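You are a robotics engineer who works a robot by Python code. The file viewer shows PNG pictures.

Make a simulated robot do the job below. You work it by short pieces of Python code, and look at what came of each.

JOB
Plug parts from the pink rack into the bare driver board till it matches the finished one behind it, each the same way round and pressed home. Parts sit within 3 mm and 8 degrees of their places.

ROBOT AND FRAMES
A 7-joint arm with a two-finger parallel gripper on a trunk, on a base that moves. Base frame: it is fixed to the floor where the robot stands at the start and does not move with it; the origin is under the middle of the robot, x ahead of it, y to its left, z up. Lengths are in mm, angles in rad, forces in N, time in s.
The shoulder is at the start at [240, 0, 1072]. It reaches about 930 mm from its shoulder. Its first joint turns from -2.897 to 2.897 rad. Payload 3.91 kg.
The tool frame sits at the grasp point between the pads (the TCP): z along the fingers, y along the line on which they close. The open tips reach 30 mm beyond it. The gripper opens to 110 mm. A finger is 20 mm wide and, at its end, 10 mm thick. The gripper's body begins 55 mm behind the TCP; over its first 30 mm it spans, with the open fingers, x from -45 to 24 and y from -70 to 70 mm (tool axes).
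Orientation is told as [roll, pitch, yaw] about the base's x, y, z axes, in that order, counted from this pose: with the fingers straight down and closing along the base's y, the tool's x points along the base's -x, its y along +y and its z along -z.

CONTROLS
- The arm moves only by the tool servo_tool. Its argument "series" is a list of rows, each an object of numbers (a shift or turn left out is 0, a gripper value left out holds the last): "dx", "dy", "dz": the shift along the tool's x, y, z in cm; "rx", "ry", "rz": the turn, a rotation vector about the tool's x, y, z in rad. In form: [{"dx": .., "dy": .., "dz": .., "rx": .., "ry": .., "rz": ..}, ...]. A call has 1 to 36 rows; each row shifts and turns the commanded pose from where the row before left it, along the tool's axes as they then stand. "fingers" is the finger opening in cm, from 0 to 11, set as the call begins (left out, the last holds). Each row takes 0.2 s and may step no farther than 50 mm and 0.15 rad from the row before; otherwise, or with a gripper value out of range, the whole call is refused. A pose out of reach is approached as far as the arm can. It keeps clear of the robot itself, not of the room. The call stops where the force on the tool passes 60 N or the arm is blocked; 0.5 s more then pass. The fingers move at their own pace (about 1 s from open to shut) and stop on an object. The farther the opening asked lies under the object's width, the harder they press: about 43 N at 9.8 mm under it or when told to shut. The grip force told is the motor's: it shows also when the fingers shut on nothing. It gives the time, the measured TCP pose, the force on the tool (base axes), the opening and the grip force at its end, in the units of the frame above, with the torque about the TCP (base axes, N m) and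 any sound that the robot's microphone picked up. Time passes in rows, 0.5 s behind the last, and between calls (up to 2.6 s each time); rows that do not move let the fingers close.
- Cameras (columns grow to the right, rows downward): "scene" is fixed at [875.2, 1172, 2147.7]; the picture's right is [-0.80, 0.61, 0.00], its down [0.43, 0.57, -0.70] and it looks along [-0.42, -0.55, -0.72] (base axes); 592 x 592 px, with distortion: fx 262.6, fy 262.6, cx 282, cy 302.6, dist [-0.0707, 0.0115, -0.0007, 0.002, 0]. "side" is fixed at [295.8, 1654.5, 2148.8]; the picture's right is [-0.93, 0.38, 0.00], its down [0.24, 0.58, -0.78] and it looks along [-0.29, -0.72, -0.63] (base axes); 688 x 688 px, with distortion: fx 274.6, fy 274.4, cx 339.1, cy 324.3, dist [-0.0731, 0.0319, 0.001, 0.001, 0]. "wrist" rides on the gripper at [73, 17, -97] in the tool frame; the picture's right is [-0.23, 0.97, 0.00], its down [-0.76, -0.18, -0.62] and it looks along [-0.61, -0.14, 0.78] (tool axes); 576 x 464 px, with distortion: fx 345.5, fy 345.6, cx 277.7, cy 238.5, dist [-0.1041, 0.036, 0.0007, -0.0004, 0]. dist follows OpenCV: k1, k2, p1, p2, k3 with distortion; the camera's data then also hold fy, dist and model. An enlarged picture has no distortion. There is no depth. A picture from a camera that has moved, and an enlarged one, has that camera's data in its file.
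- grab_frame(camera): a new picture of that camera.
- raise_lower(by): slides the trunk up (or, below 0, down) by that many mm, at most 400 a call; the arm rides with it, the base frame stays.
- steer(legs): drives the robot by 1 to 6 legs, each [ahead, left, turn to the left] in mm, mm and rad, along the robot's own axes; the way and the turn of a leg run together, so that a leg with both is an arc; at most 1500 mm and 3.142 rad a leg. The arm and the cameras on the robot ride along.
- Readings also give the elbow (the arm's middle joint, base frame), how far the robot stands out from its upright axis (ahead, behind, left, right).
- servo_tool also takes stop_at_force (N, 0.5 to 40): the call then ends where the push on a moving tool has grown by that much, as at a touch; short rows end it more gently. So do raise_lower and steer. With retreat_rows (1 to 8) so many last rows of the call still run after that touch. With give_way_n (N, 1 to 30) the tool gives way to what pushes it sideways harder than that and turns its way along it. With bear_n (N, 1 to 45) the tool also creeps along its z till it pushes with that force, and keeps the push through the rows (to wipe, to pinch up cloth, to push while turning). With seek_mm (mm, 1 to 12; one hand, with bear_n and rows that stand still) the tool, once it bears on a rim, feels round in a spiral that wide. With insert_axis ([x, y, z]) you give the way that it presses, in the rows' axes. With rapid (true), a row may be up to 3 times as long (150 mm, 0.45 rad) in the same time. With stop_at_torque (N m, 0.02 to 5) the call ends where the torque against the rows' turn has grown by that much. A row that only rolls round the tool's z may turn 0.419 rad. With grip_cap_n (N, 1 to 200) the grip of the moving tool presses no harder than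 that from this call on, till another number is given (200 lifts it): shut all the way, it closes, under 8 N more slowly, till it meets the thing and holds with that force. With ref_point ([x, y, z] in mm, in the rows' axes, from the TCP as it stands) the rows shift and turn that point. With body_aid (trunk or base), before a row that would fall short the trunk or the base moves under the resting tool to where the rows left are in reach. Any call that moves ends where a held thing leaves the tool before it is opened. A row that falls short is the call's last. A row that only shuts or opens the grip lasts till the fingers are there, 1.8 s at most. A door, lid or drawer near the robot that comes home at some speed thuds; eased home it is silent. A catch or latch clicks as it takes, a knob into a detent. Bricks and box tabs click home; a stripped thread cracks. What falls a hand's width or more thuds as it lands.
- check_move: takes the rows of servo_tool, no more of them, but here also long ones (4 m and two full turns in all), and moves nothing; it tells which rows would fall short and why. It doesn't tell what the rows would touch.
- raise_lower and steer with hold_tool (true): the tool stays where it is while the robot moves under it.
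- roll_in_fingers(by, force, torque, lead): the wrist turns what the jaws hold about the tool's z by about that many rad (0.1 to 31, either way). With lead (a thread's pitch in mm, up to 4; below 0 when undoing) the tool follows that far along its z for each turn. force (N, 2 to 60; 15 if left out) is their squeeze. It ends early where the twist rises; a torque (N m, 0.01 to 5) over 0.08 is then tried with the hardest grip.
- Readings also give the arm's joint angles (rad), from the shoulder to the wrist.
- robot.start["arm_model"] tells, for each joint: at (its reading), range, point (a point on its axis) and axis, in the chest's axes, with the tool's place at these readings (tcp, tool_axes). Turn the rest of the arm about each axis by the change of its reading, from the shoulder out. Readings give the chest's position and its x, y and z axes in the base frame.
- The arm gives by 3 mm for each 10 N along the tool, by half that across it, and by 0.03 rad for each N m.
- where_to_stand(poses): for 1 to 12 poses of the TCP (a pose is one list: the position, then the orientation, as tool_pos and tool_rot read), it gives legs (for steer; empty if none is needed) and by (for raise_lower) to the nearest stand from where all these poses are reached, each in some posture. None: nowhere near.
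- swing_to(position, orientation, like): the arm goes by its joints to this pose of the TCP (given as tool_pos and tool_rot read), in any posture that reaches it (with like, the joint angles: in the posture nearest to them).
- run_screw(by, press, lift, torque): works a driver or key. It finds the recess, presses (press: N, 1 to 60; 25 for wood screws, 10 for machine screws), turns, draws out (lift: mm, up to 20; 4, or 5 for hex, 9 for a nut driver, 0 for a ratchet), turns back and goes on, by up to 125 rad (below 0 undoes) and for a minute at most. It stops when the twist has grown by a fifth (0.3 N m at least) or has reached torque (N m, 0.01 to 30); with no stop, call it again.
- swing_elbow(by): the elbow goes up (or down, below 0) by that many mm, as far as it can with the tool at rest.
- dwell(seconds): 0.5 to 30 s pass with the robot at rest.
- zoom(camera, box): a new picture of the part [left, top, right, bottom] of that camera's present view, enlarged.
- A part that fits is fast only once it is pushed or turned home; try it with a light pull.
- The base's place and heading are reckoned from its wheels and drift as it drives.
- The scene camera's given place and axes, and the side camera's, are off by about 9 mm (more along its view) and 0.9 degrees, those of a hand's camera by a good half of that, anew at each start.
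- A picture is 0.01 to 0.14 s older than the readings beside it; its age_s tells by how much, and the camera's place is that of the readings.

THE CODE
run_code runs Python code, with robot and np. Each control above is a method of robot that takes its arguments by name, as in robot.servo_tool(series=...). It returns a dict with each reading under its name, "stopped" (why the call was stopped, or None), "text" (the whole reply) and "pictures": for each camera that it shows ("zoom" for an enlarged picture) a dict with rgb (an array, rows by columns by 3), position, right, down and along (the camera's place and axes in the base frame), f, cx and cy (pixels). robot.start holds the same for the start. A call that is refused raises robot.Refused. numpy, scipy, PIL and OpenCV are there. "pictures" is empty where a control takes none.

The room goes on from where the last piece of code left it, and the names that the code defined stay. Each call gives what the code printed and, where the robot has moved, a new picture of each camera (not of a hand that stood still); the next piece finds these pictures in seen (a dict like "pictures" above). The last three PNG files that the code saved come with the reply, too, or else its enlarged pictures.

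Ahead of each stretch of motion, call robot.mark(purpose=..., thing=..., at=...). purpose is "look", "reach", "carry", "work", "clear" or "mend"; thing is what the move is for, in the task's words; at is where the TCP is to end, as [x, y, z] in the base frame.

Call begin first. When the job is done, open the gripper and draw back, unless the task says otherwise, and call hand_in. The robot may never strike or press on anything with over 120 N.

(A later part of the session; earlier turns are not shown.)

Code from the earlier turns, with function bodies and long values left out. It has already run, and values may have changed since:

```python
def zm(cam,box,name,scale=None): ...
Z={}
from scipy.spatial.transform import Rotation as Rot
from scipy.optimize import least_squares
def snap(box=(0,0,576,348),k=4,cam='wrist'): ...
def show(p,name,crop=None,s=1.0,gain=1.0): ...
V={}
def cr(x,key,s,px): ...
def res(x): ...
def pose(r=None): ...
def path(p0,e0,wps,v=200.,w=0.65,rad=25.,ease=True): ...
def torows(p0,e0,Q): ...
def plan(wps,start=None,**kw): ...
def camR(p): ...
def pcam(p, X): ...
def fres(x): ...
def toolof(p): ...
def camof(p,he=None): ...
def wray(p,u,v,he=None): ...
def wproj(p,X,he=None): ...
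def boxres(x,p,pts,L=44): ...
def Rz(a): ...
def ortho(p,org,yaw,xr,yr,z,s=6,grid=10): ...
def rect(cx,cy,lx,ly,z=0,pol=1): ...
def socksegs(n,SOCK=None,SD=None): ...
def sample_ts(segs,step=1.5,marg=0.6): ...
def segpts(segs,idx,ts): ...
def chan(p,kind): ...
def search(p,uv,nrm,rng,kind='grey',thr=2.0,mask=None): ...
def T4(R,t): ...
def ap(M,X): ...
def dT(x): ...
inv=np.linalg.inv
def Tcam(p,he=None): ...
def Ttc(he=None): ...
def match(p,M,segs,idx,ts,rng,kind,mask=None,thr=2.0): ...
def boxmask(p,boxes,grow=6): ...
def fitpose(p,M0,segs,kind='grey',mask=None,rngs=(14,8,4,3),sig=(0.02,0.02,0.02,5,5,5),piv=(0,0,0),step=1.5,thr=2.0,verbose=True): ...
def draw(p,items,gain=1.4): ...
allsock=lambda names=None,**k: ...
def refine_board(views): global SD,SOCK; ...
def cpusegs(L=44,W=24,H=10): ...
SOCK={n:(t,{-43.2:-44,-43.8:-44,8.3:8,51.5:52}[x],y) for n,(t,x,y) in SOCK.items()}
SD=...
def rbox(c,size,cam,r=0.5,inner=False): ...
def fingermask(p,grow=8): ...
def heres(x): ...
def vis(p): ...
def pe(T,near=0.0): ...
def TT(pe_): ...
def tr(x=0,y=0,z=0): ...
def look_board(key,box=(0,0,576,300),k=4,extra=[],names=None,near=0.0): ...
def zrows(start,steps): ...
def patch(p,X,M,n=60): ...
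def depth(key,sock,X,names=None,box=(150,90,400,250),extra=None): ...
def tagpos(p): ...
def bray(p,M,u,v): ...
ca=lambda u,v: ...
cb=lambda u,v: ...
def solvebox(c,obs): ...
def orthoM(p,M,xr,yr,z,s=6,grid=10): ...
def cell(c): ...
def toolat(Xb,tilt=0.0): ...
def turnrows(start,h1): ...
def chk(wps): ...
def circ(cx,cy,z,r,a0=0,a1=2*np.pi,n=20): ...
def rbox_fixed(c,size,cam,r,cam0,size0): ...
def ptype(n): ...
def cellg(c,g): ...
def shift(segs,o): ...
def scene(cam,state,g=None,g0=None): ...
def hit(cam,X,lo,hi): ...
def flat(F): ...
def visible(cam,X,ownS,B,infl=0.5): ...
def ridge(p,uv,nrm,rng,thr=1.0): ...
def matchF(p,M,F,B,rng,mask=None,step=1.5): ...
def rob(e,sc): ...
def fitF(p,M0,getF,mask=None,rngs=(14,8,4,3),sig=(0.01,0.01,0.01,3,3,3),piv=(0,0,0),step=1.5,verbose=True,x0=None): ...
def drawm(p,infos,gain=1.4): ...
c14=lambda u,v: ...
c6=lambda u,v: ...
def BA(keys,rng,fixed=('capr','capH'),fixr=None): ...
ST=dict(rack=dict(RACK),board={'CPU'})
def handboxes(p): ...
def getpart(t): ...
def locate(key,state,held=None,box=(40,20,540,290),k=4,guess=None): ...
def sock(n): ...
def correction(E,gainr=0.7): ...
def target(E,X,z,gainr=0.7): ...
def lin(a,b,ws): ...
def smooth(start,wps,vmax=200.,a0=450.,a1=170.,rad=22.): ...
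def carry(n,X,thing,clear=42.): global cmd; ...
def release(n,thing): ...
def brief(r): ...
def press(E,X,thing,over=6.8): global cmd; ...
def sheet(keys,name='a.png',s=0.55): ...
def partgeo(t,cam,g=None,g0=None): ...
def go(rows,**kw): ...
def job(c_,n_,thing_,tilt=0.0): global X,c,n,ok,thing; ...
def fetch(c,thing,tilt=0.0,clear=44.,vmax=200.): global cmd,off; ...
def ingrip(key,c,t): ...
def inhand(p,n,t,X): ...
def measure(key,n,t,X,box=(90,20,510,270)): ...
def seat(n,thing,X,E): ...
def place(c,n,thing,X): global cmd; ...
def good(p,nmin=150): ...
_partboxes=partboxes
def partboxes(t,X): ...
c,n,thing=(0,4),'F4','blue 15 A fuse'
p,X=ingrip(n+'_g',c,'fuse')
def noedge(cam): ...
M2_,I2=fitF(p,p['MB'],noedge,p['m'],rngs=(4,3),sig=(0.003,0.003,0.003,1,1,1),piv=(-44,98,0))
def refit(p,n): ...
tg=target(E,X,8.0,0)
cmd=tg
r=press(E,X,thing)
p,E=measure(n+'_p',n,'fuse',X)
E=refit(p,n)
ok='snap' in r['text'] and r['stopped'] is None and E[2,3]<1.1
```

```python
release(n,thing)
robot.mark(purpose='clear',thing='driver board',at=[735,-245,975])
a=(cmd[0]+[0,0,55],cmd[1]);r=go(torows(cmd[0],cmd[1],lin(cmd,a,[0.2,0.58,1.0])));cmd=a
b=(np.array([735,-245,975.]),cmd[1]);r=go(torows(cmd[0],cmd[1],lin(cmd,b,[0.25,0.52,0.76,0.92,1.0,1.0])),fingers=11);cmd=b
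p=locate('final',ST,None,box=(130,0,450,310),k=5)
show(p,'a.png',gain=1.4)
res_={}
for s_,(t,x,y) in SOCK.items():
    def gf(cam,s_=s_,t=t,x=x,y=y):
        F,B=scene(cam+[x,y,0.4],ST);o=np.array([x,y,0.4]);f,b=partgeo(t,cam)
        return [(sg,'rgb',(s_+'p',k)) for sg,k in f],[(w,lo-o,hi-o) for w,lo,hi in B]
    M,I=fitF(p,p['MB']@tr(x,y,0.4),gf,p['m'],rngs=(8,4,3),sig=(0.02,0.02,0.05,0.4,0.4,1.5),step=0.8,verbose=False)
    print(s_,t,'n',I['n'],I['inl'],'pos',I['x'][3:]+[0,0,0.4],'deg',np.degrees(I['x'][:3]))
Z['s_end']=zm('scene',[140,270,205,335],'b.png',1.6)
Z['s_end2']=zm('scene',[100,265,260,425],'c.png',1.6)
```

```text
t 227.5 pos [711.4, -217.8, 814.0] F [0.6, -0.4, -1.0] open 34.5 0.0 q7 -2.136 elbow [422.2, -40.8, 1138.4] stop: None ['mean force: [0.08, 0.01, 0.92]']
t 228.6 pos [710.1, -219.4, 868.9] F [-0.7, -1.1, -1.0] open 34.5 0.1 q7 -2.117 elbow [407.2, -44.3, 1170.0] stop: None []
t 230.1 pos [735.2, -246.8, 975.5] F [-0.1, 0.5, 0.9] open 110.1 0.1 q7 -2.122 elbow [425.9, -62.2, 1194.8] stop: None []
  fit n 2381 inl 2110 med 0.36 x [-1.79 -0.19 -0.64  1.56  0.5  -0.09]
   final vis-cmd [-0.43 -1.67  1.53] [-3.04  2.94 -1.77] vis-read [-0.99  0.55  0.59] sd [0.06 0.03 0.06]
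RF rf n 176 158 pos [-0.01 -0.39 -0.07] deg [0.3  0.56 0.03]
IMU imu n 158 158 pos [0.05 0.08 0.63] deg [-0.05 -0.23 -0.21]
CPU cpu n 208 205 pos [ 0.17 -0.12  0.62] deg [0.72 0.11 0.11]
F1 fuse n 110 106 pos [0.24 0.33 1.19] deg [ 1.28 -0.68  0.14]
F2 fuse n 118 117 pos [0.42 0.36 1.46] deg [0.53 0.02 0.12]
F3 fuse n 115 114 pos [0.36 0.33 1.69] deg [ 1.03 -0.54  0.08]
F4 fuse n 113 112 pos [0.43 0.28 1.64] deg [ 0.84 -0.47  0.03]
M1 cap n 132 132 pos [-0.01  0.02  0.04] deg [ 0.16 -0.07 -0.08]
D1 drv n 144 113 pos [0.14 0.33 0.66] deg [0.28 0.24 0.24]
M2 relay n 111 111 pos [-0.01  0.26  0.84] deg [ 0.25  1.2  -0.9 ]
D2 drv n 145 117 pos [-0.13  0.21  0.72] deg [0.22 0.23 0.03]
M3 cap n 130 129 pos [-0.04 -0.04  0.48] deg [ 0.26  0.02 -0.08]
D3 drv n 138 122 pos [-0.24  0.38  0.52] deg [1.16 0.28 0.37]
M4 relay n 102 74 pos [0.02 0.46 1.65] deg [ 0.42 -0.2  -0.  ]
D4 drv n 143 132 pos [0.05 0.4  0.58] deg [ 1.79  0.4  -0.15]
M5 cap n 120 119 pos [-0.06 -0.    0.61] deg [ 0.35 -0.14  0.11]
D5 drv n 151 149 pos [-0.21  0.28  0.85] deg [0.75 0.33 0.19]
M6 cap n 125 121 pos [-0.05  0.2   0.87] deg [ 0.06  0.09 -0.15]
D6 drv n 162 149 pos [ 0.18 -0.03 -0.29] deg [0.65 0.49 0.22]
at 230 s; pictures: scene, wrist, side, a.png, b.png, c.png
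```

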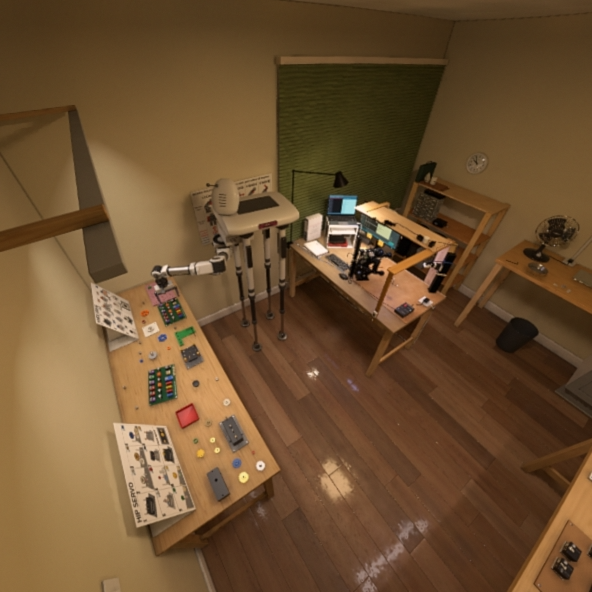

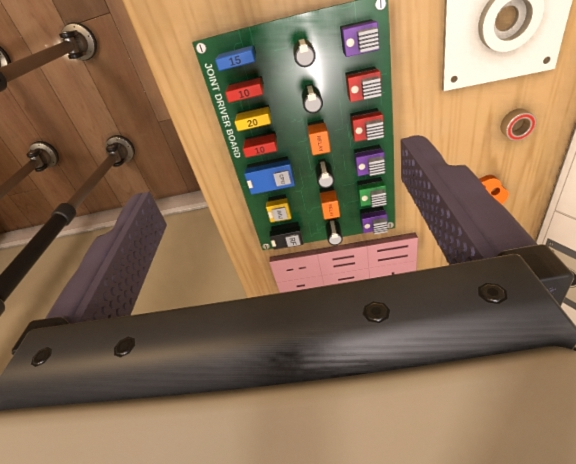

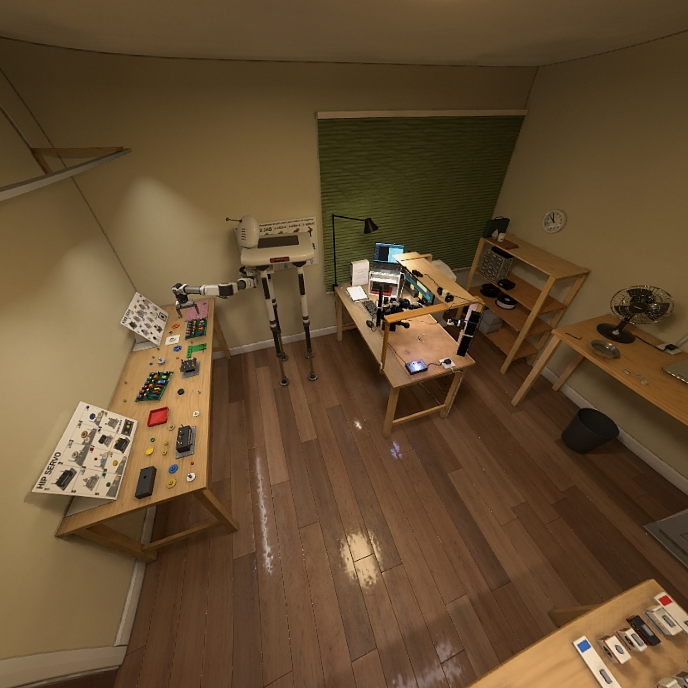

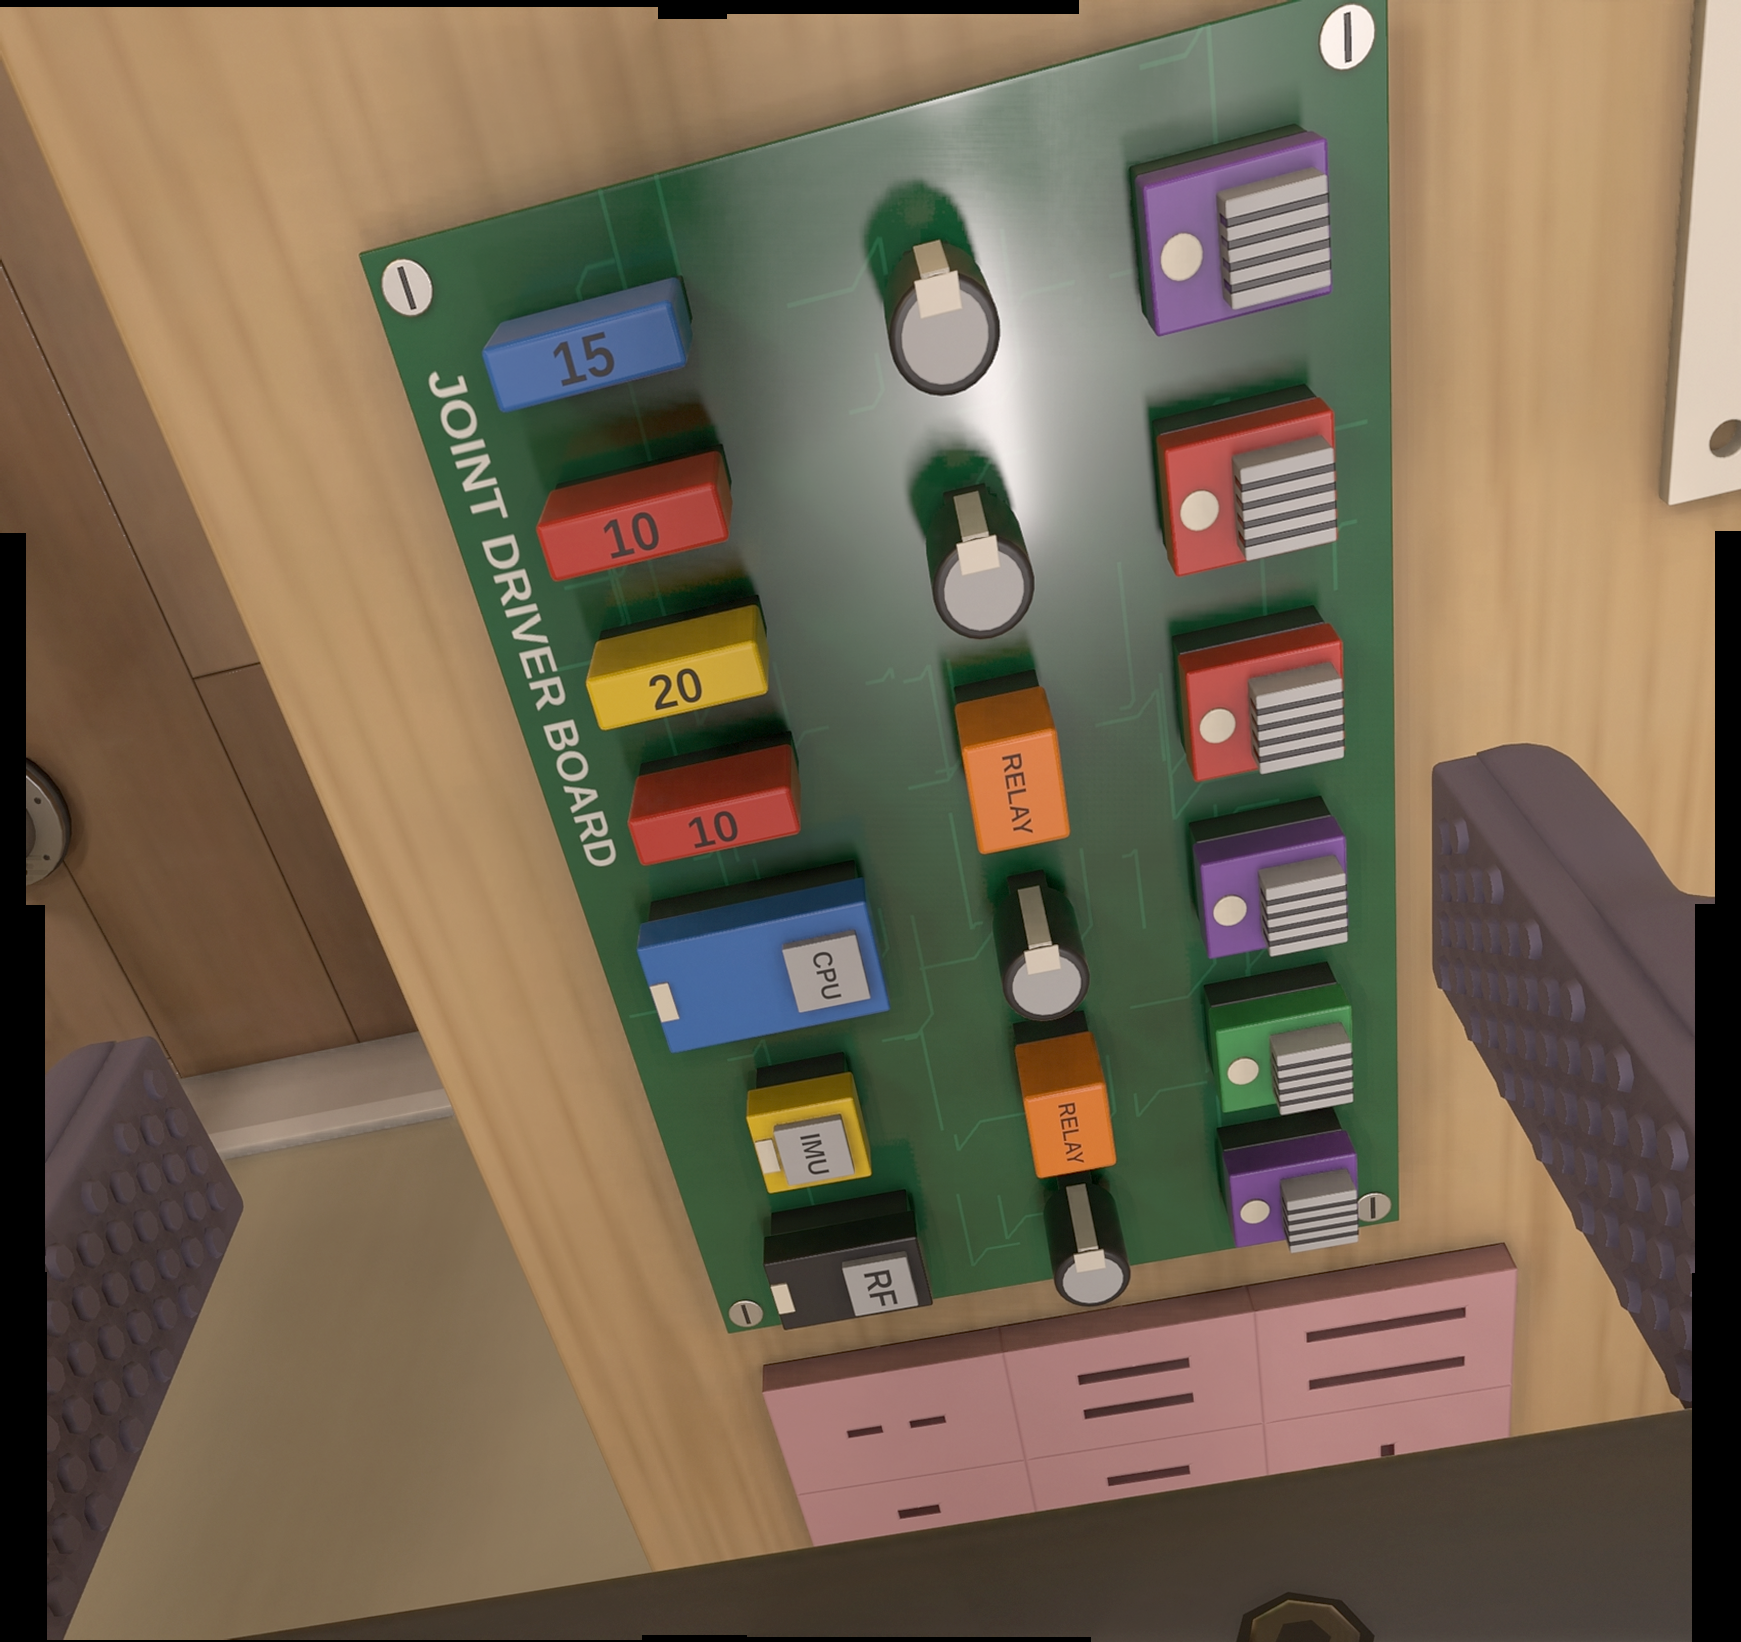

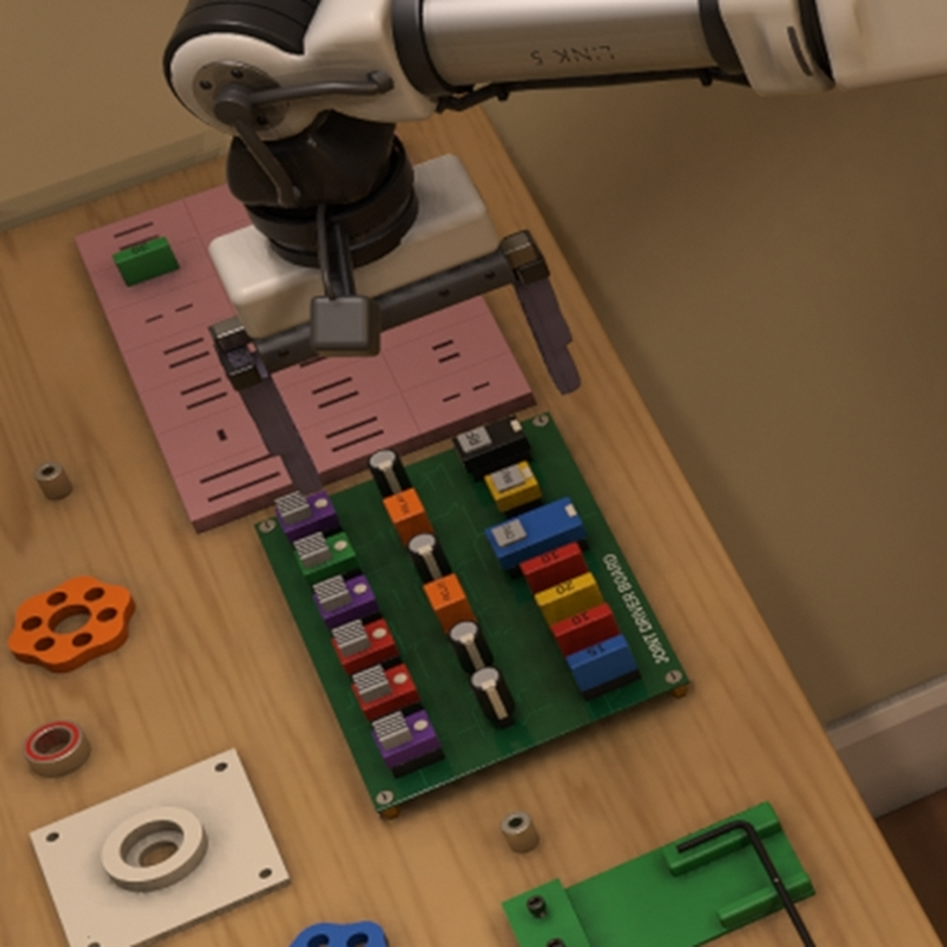

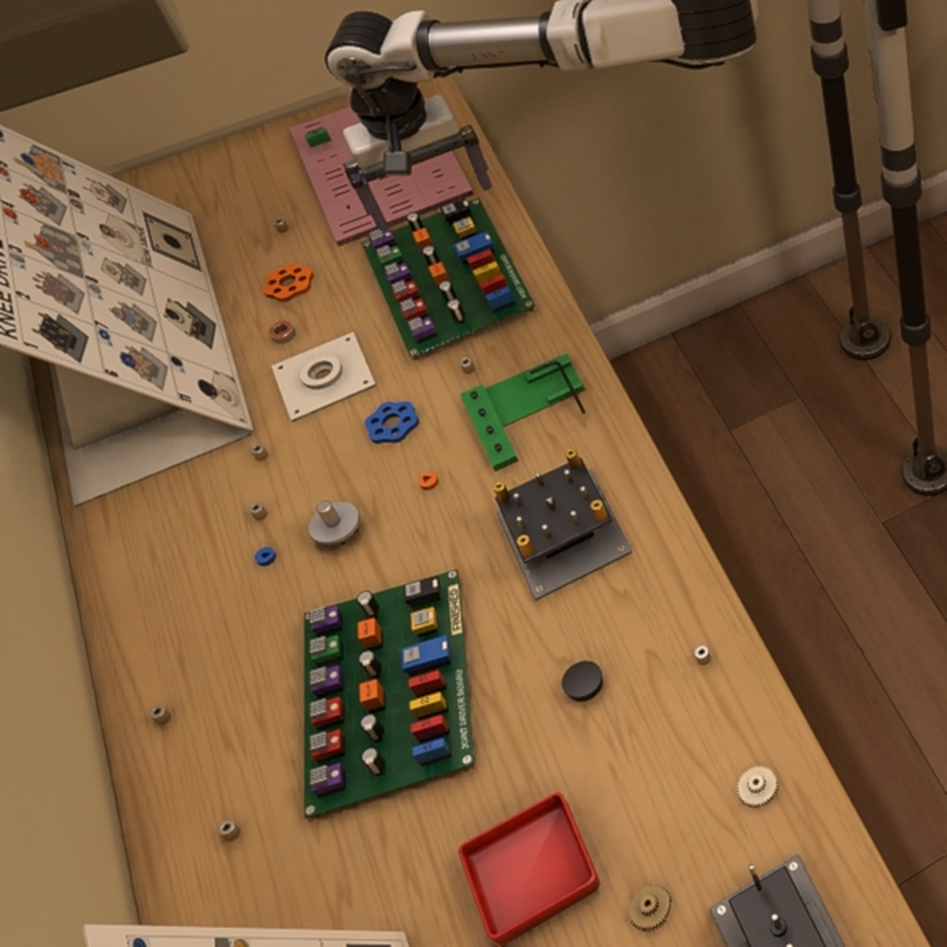

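```python
def joint(s_,keys):
    t,x,y=SOCK[s_];o=np.array([x,y,0.4]);d=np.zeros(3)
    for rng in (8,4,3):
        ms=[]
        for k in keys:
            q=V[k];M=q['MB']@tr(*(o+d));cam=inv(M)[:3,3];F,B=scene(cam+o+d,q['S']);f,b=partgeo(t,cam)
            m=matchF(q,M,[(sg,'rgb',(s_+'p',j)) for sg,j in f],[(w,lo-o,hi-o) for w,lo,hi in B],rng,q['m'],0.8);ms.append((q,m))
        er=lambda d:np.concatenate([((pcam(q,ap(q['MB'],m['X']+o+d))-m['q'])*m['n']).sum(1) for q,m in ms])
        d=least_squares(lambda d:rob(er(d),1.2),d).x
    print(s_,[len(m['X']) for q,m in ms],(d+[0,0,0.4]))
joint('F1',['final','M4_h','D5_h']);joint('F2',['final','M5_h','D5_h']);joint('F3',['final','F4_h','F4_p']);joint('M4',['final','F2_h','F3_h'])
Z['d_end']=zm('side',[175,292,220,342],'a.png',1.4)
```

```text
F1 [105, 108, 61] [0.23 0.22 0.97]
F2 [107, 92, 59] [0.29 0.03 0.49]
F3 [89, 42, 82] [0.16 0.09 0.76]
M4 [86, 108, 61] [-0.05  0.49  1.15]
at 230 s; pictures: a.png
```

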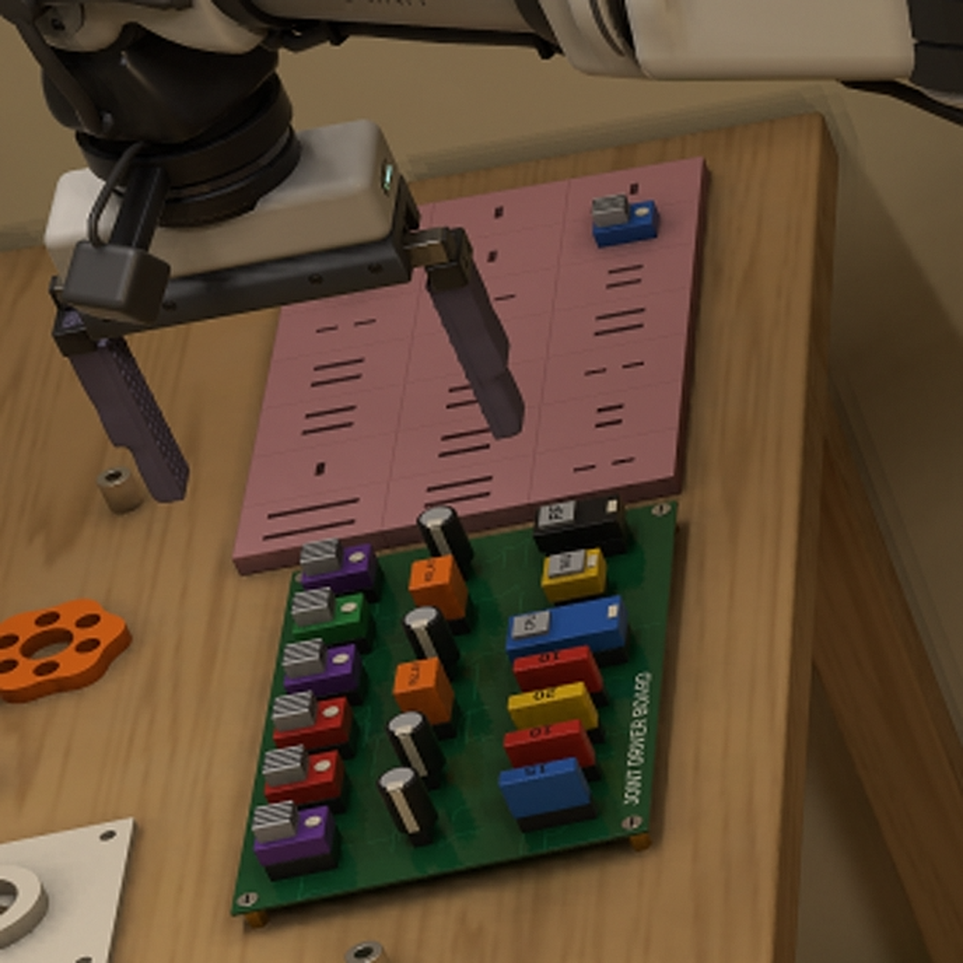

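Request:
hand_in()

```text
Handed in.
```

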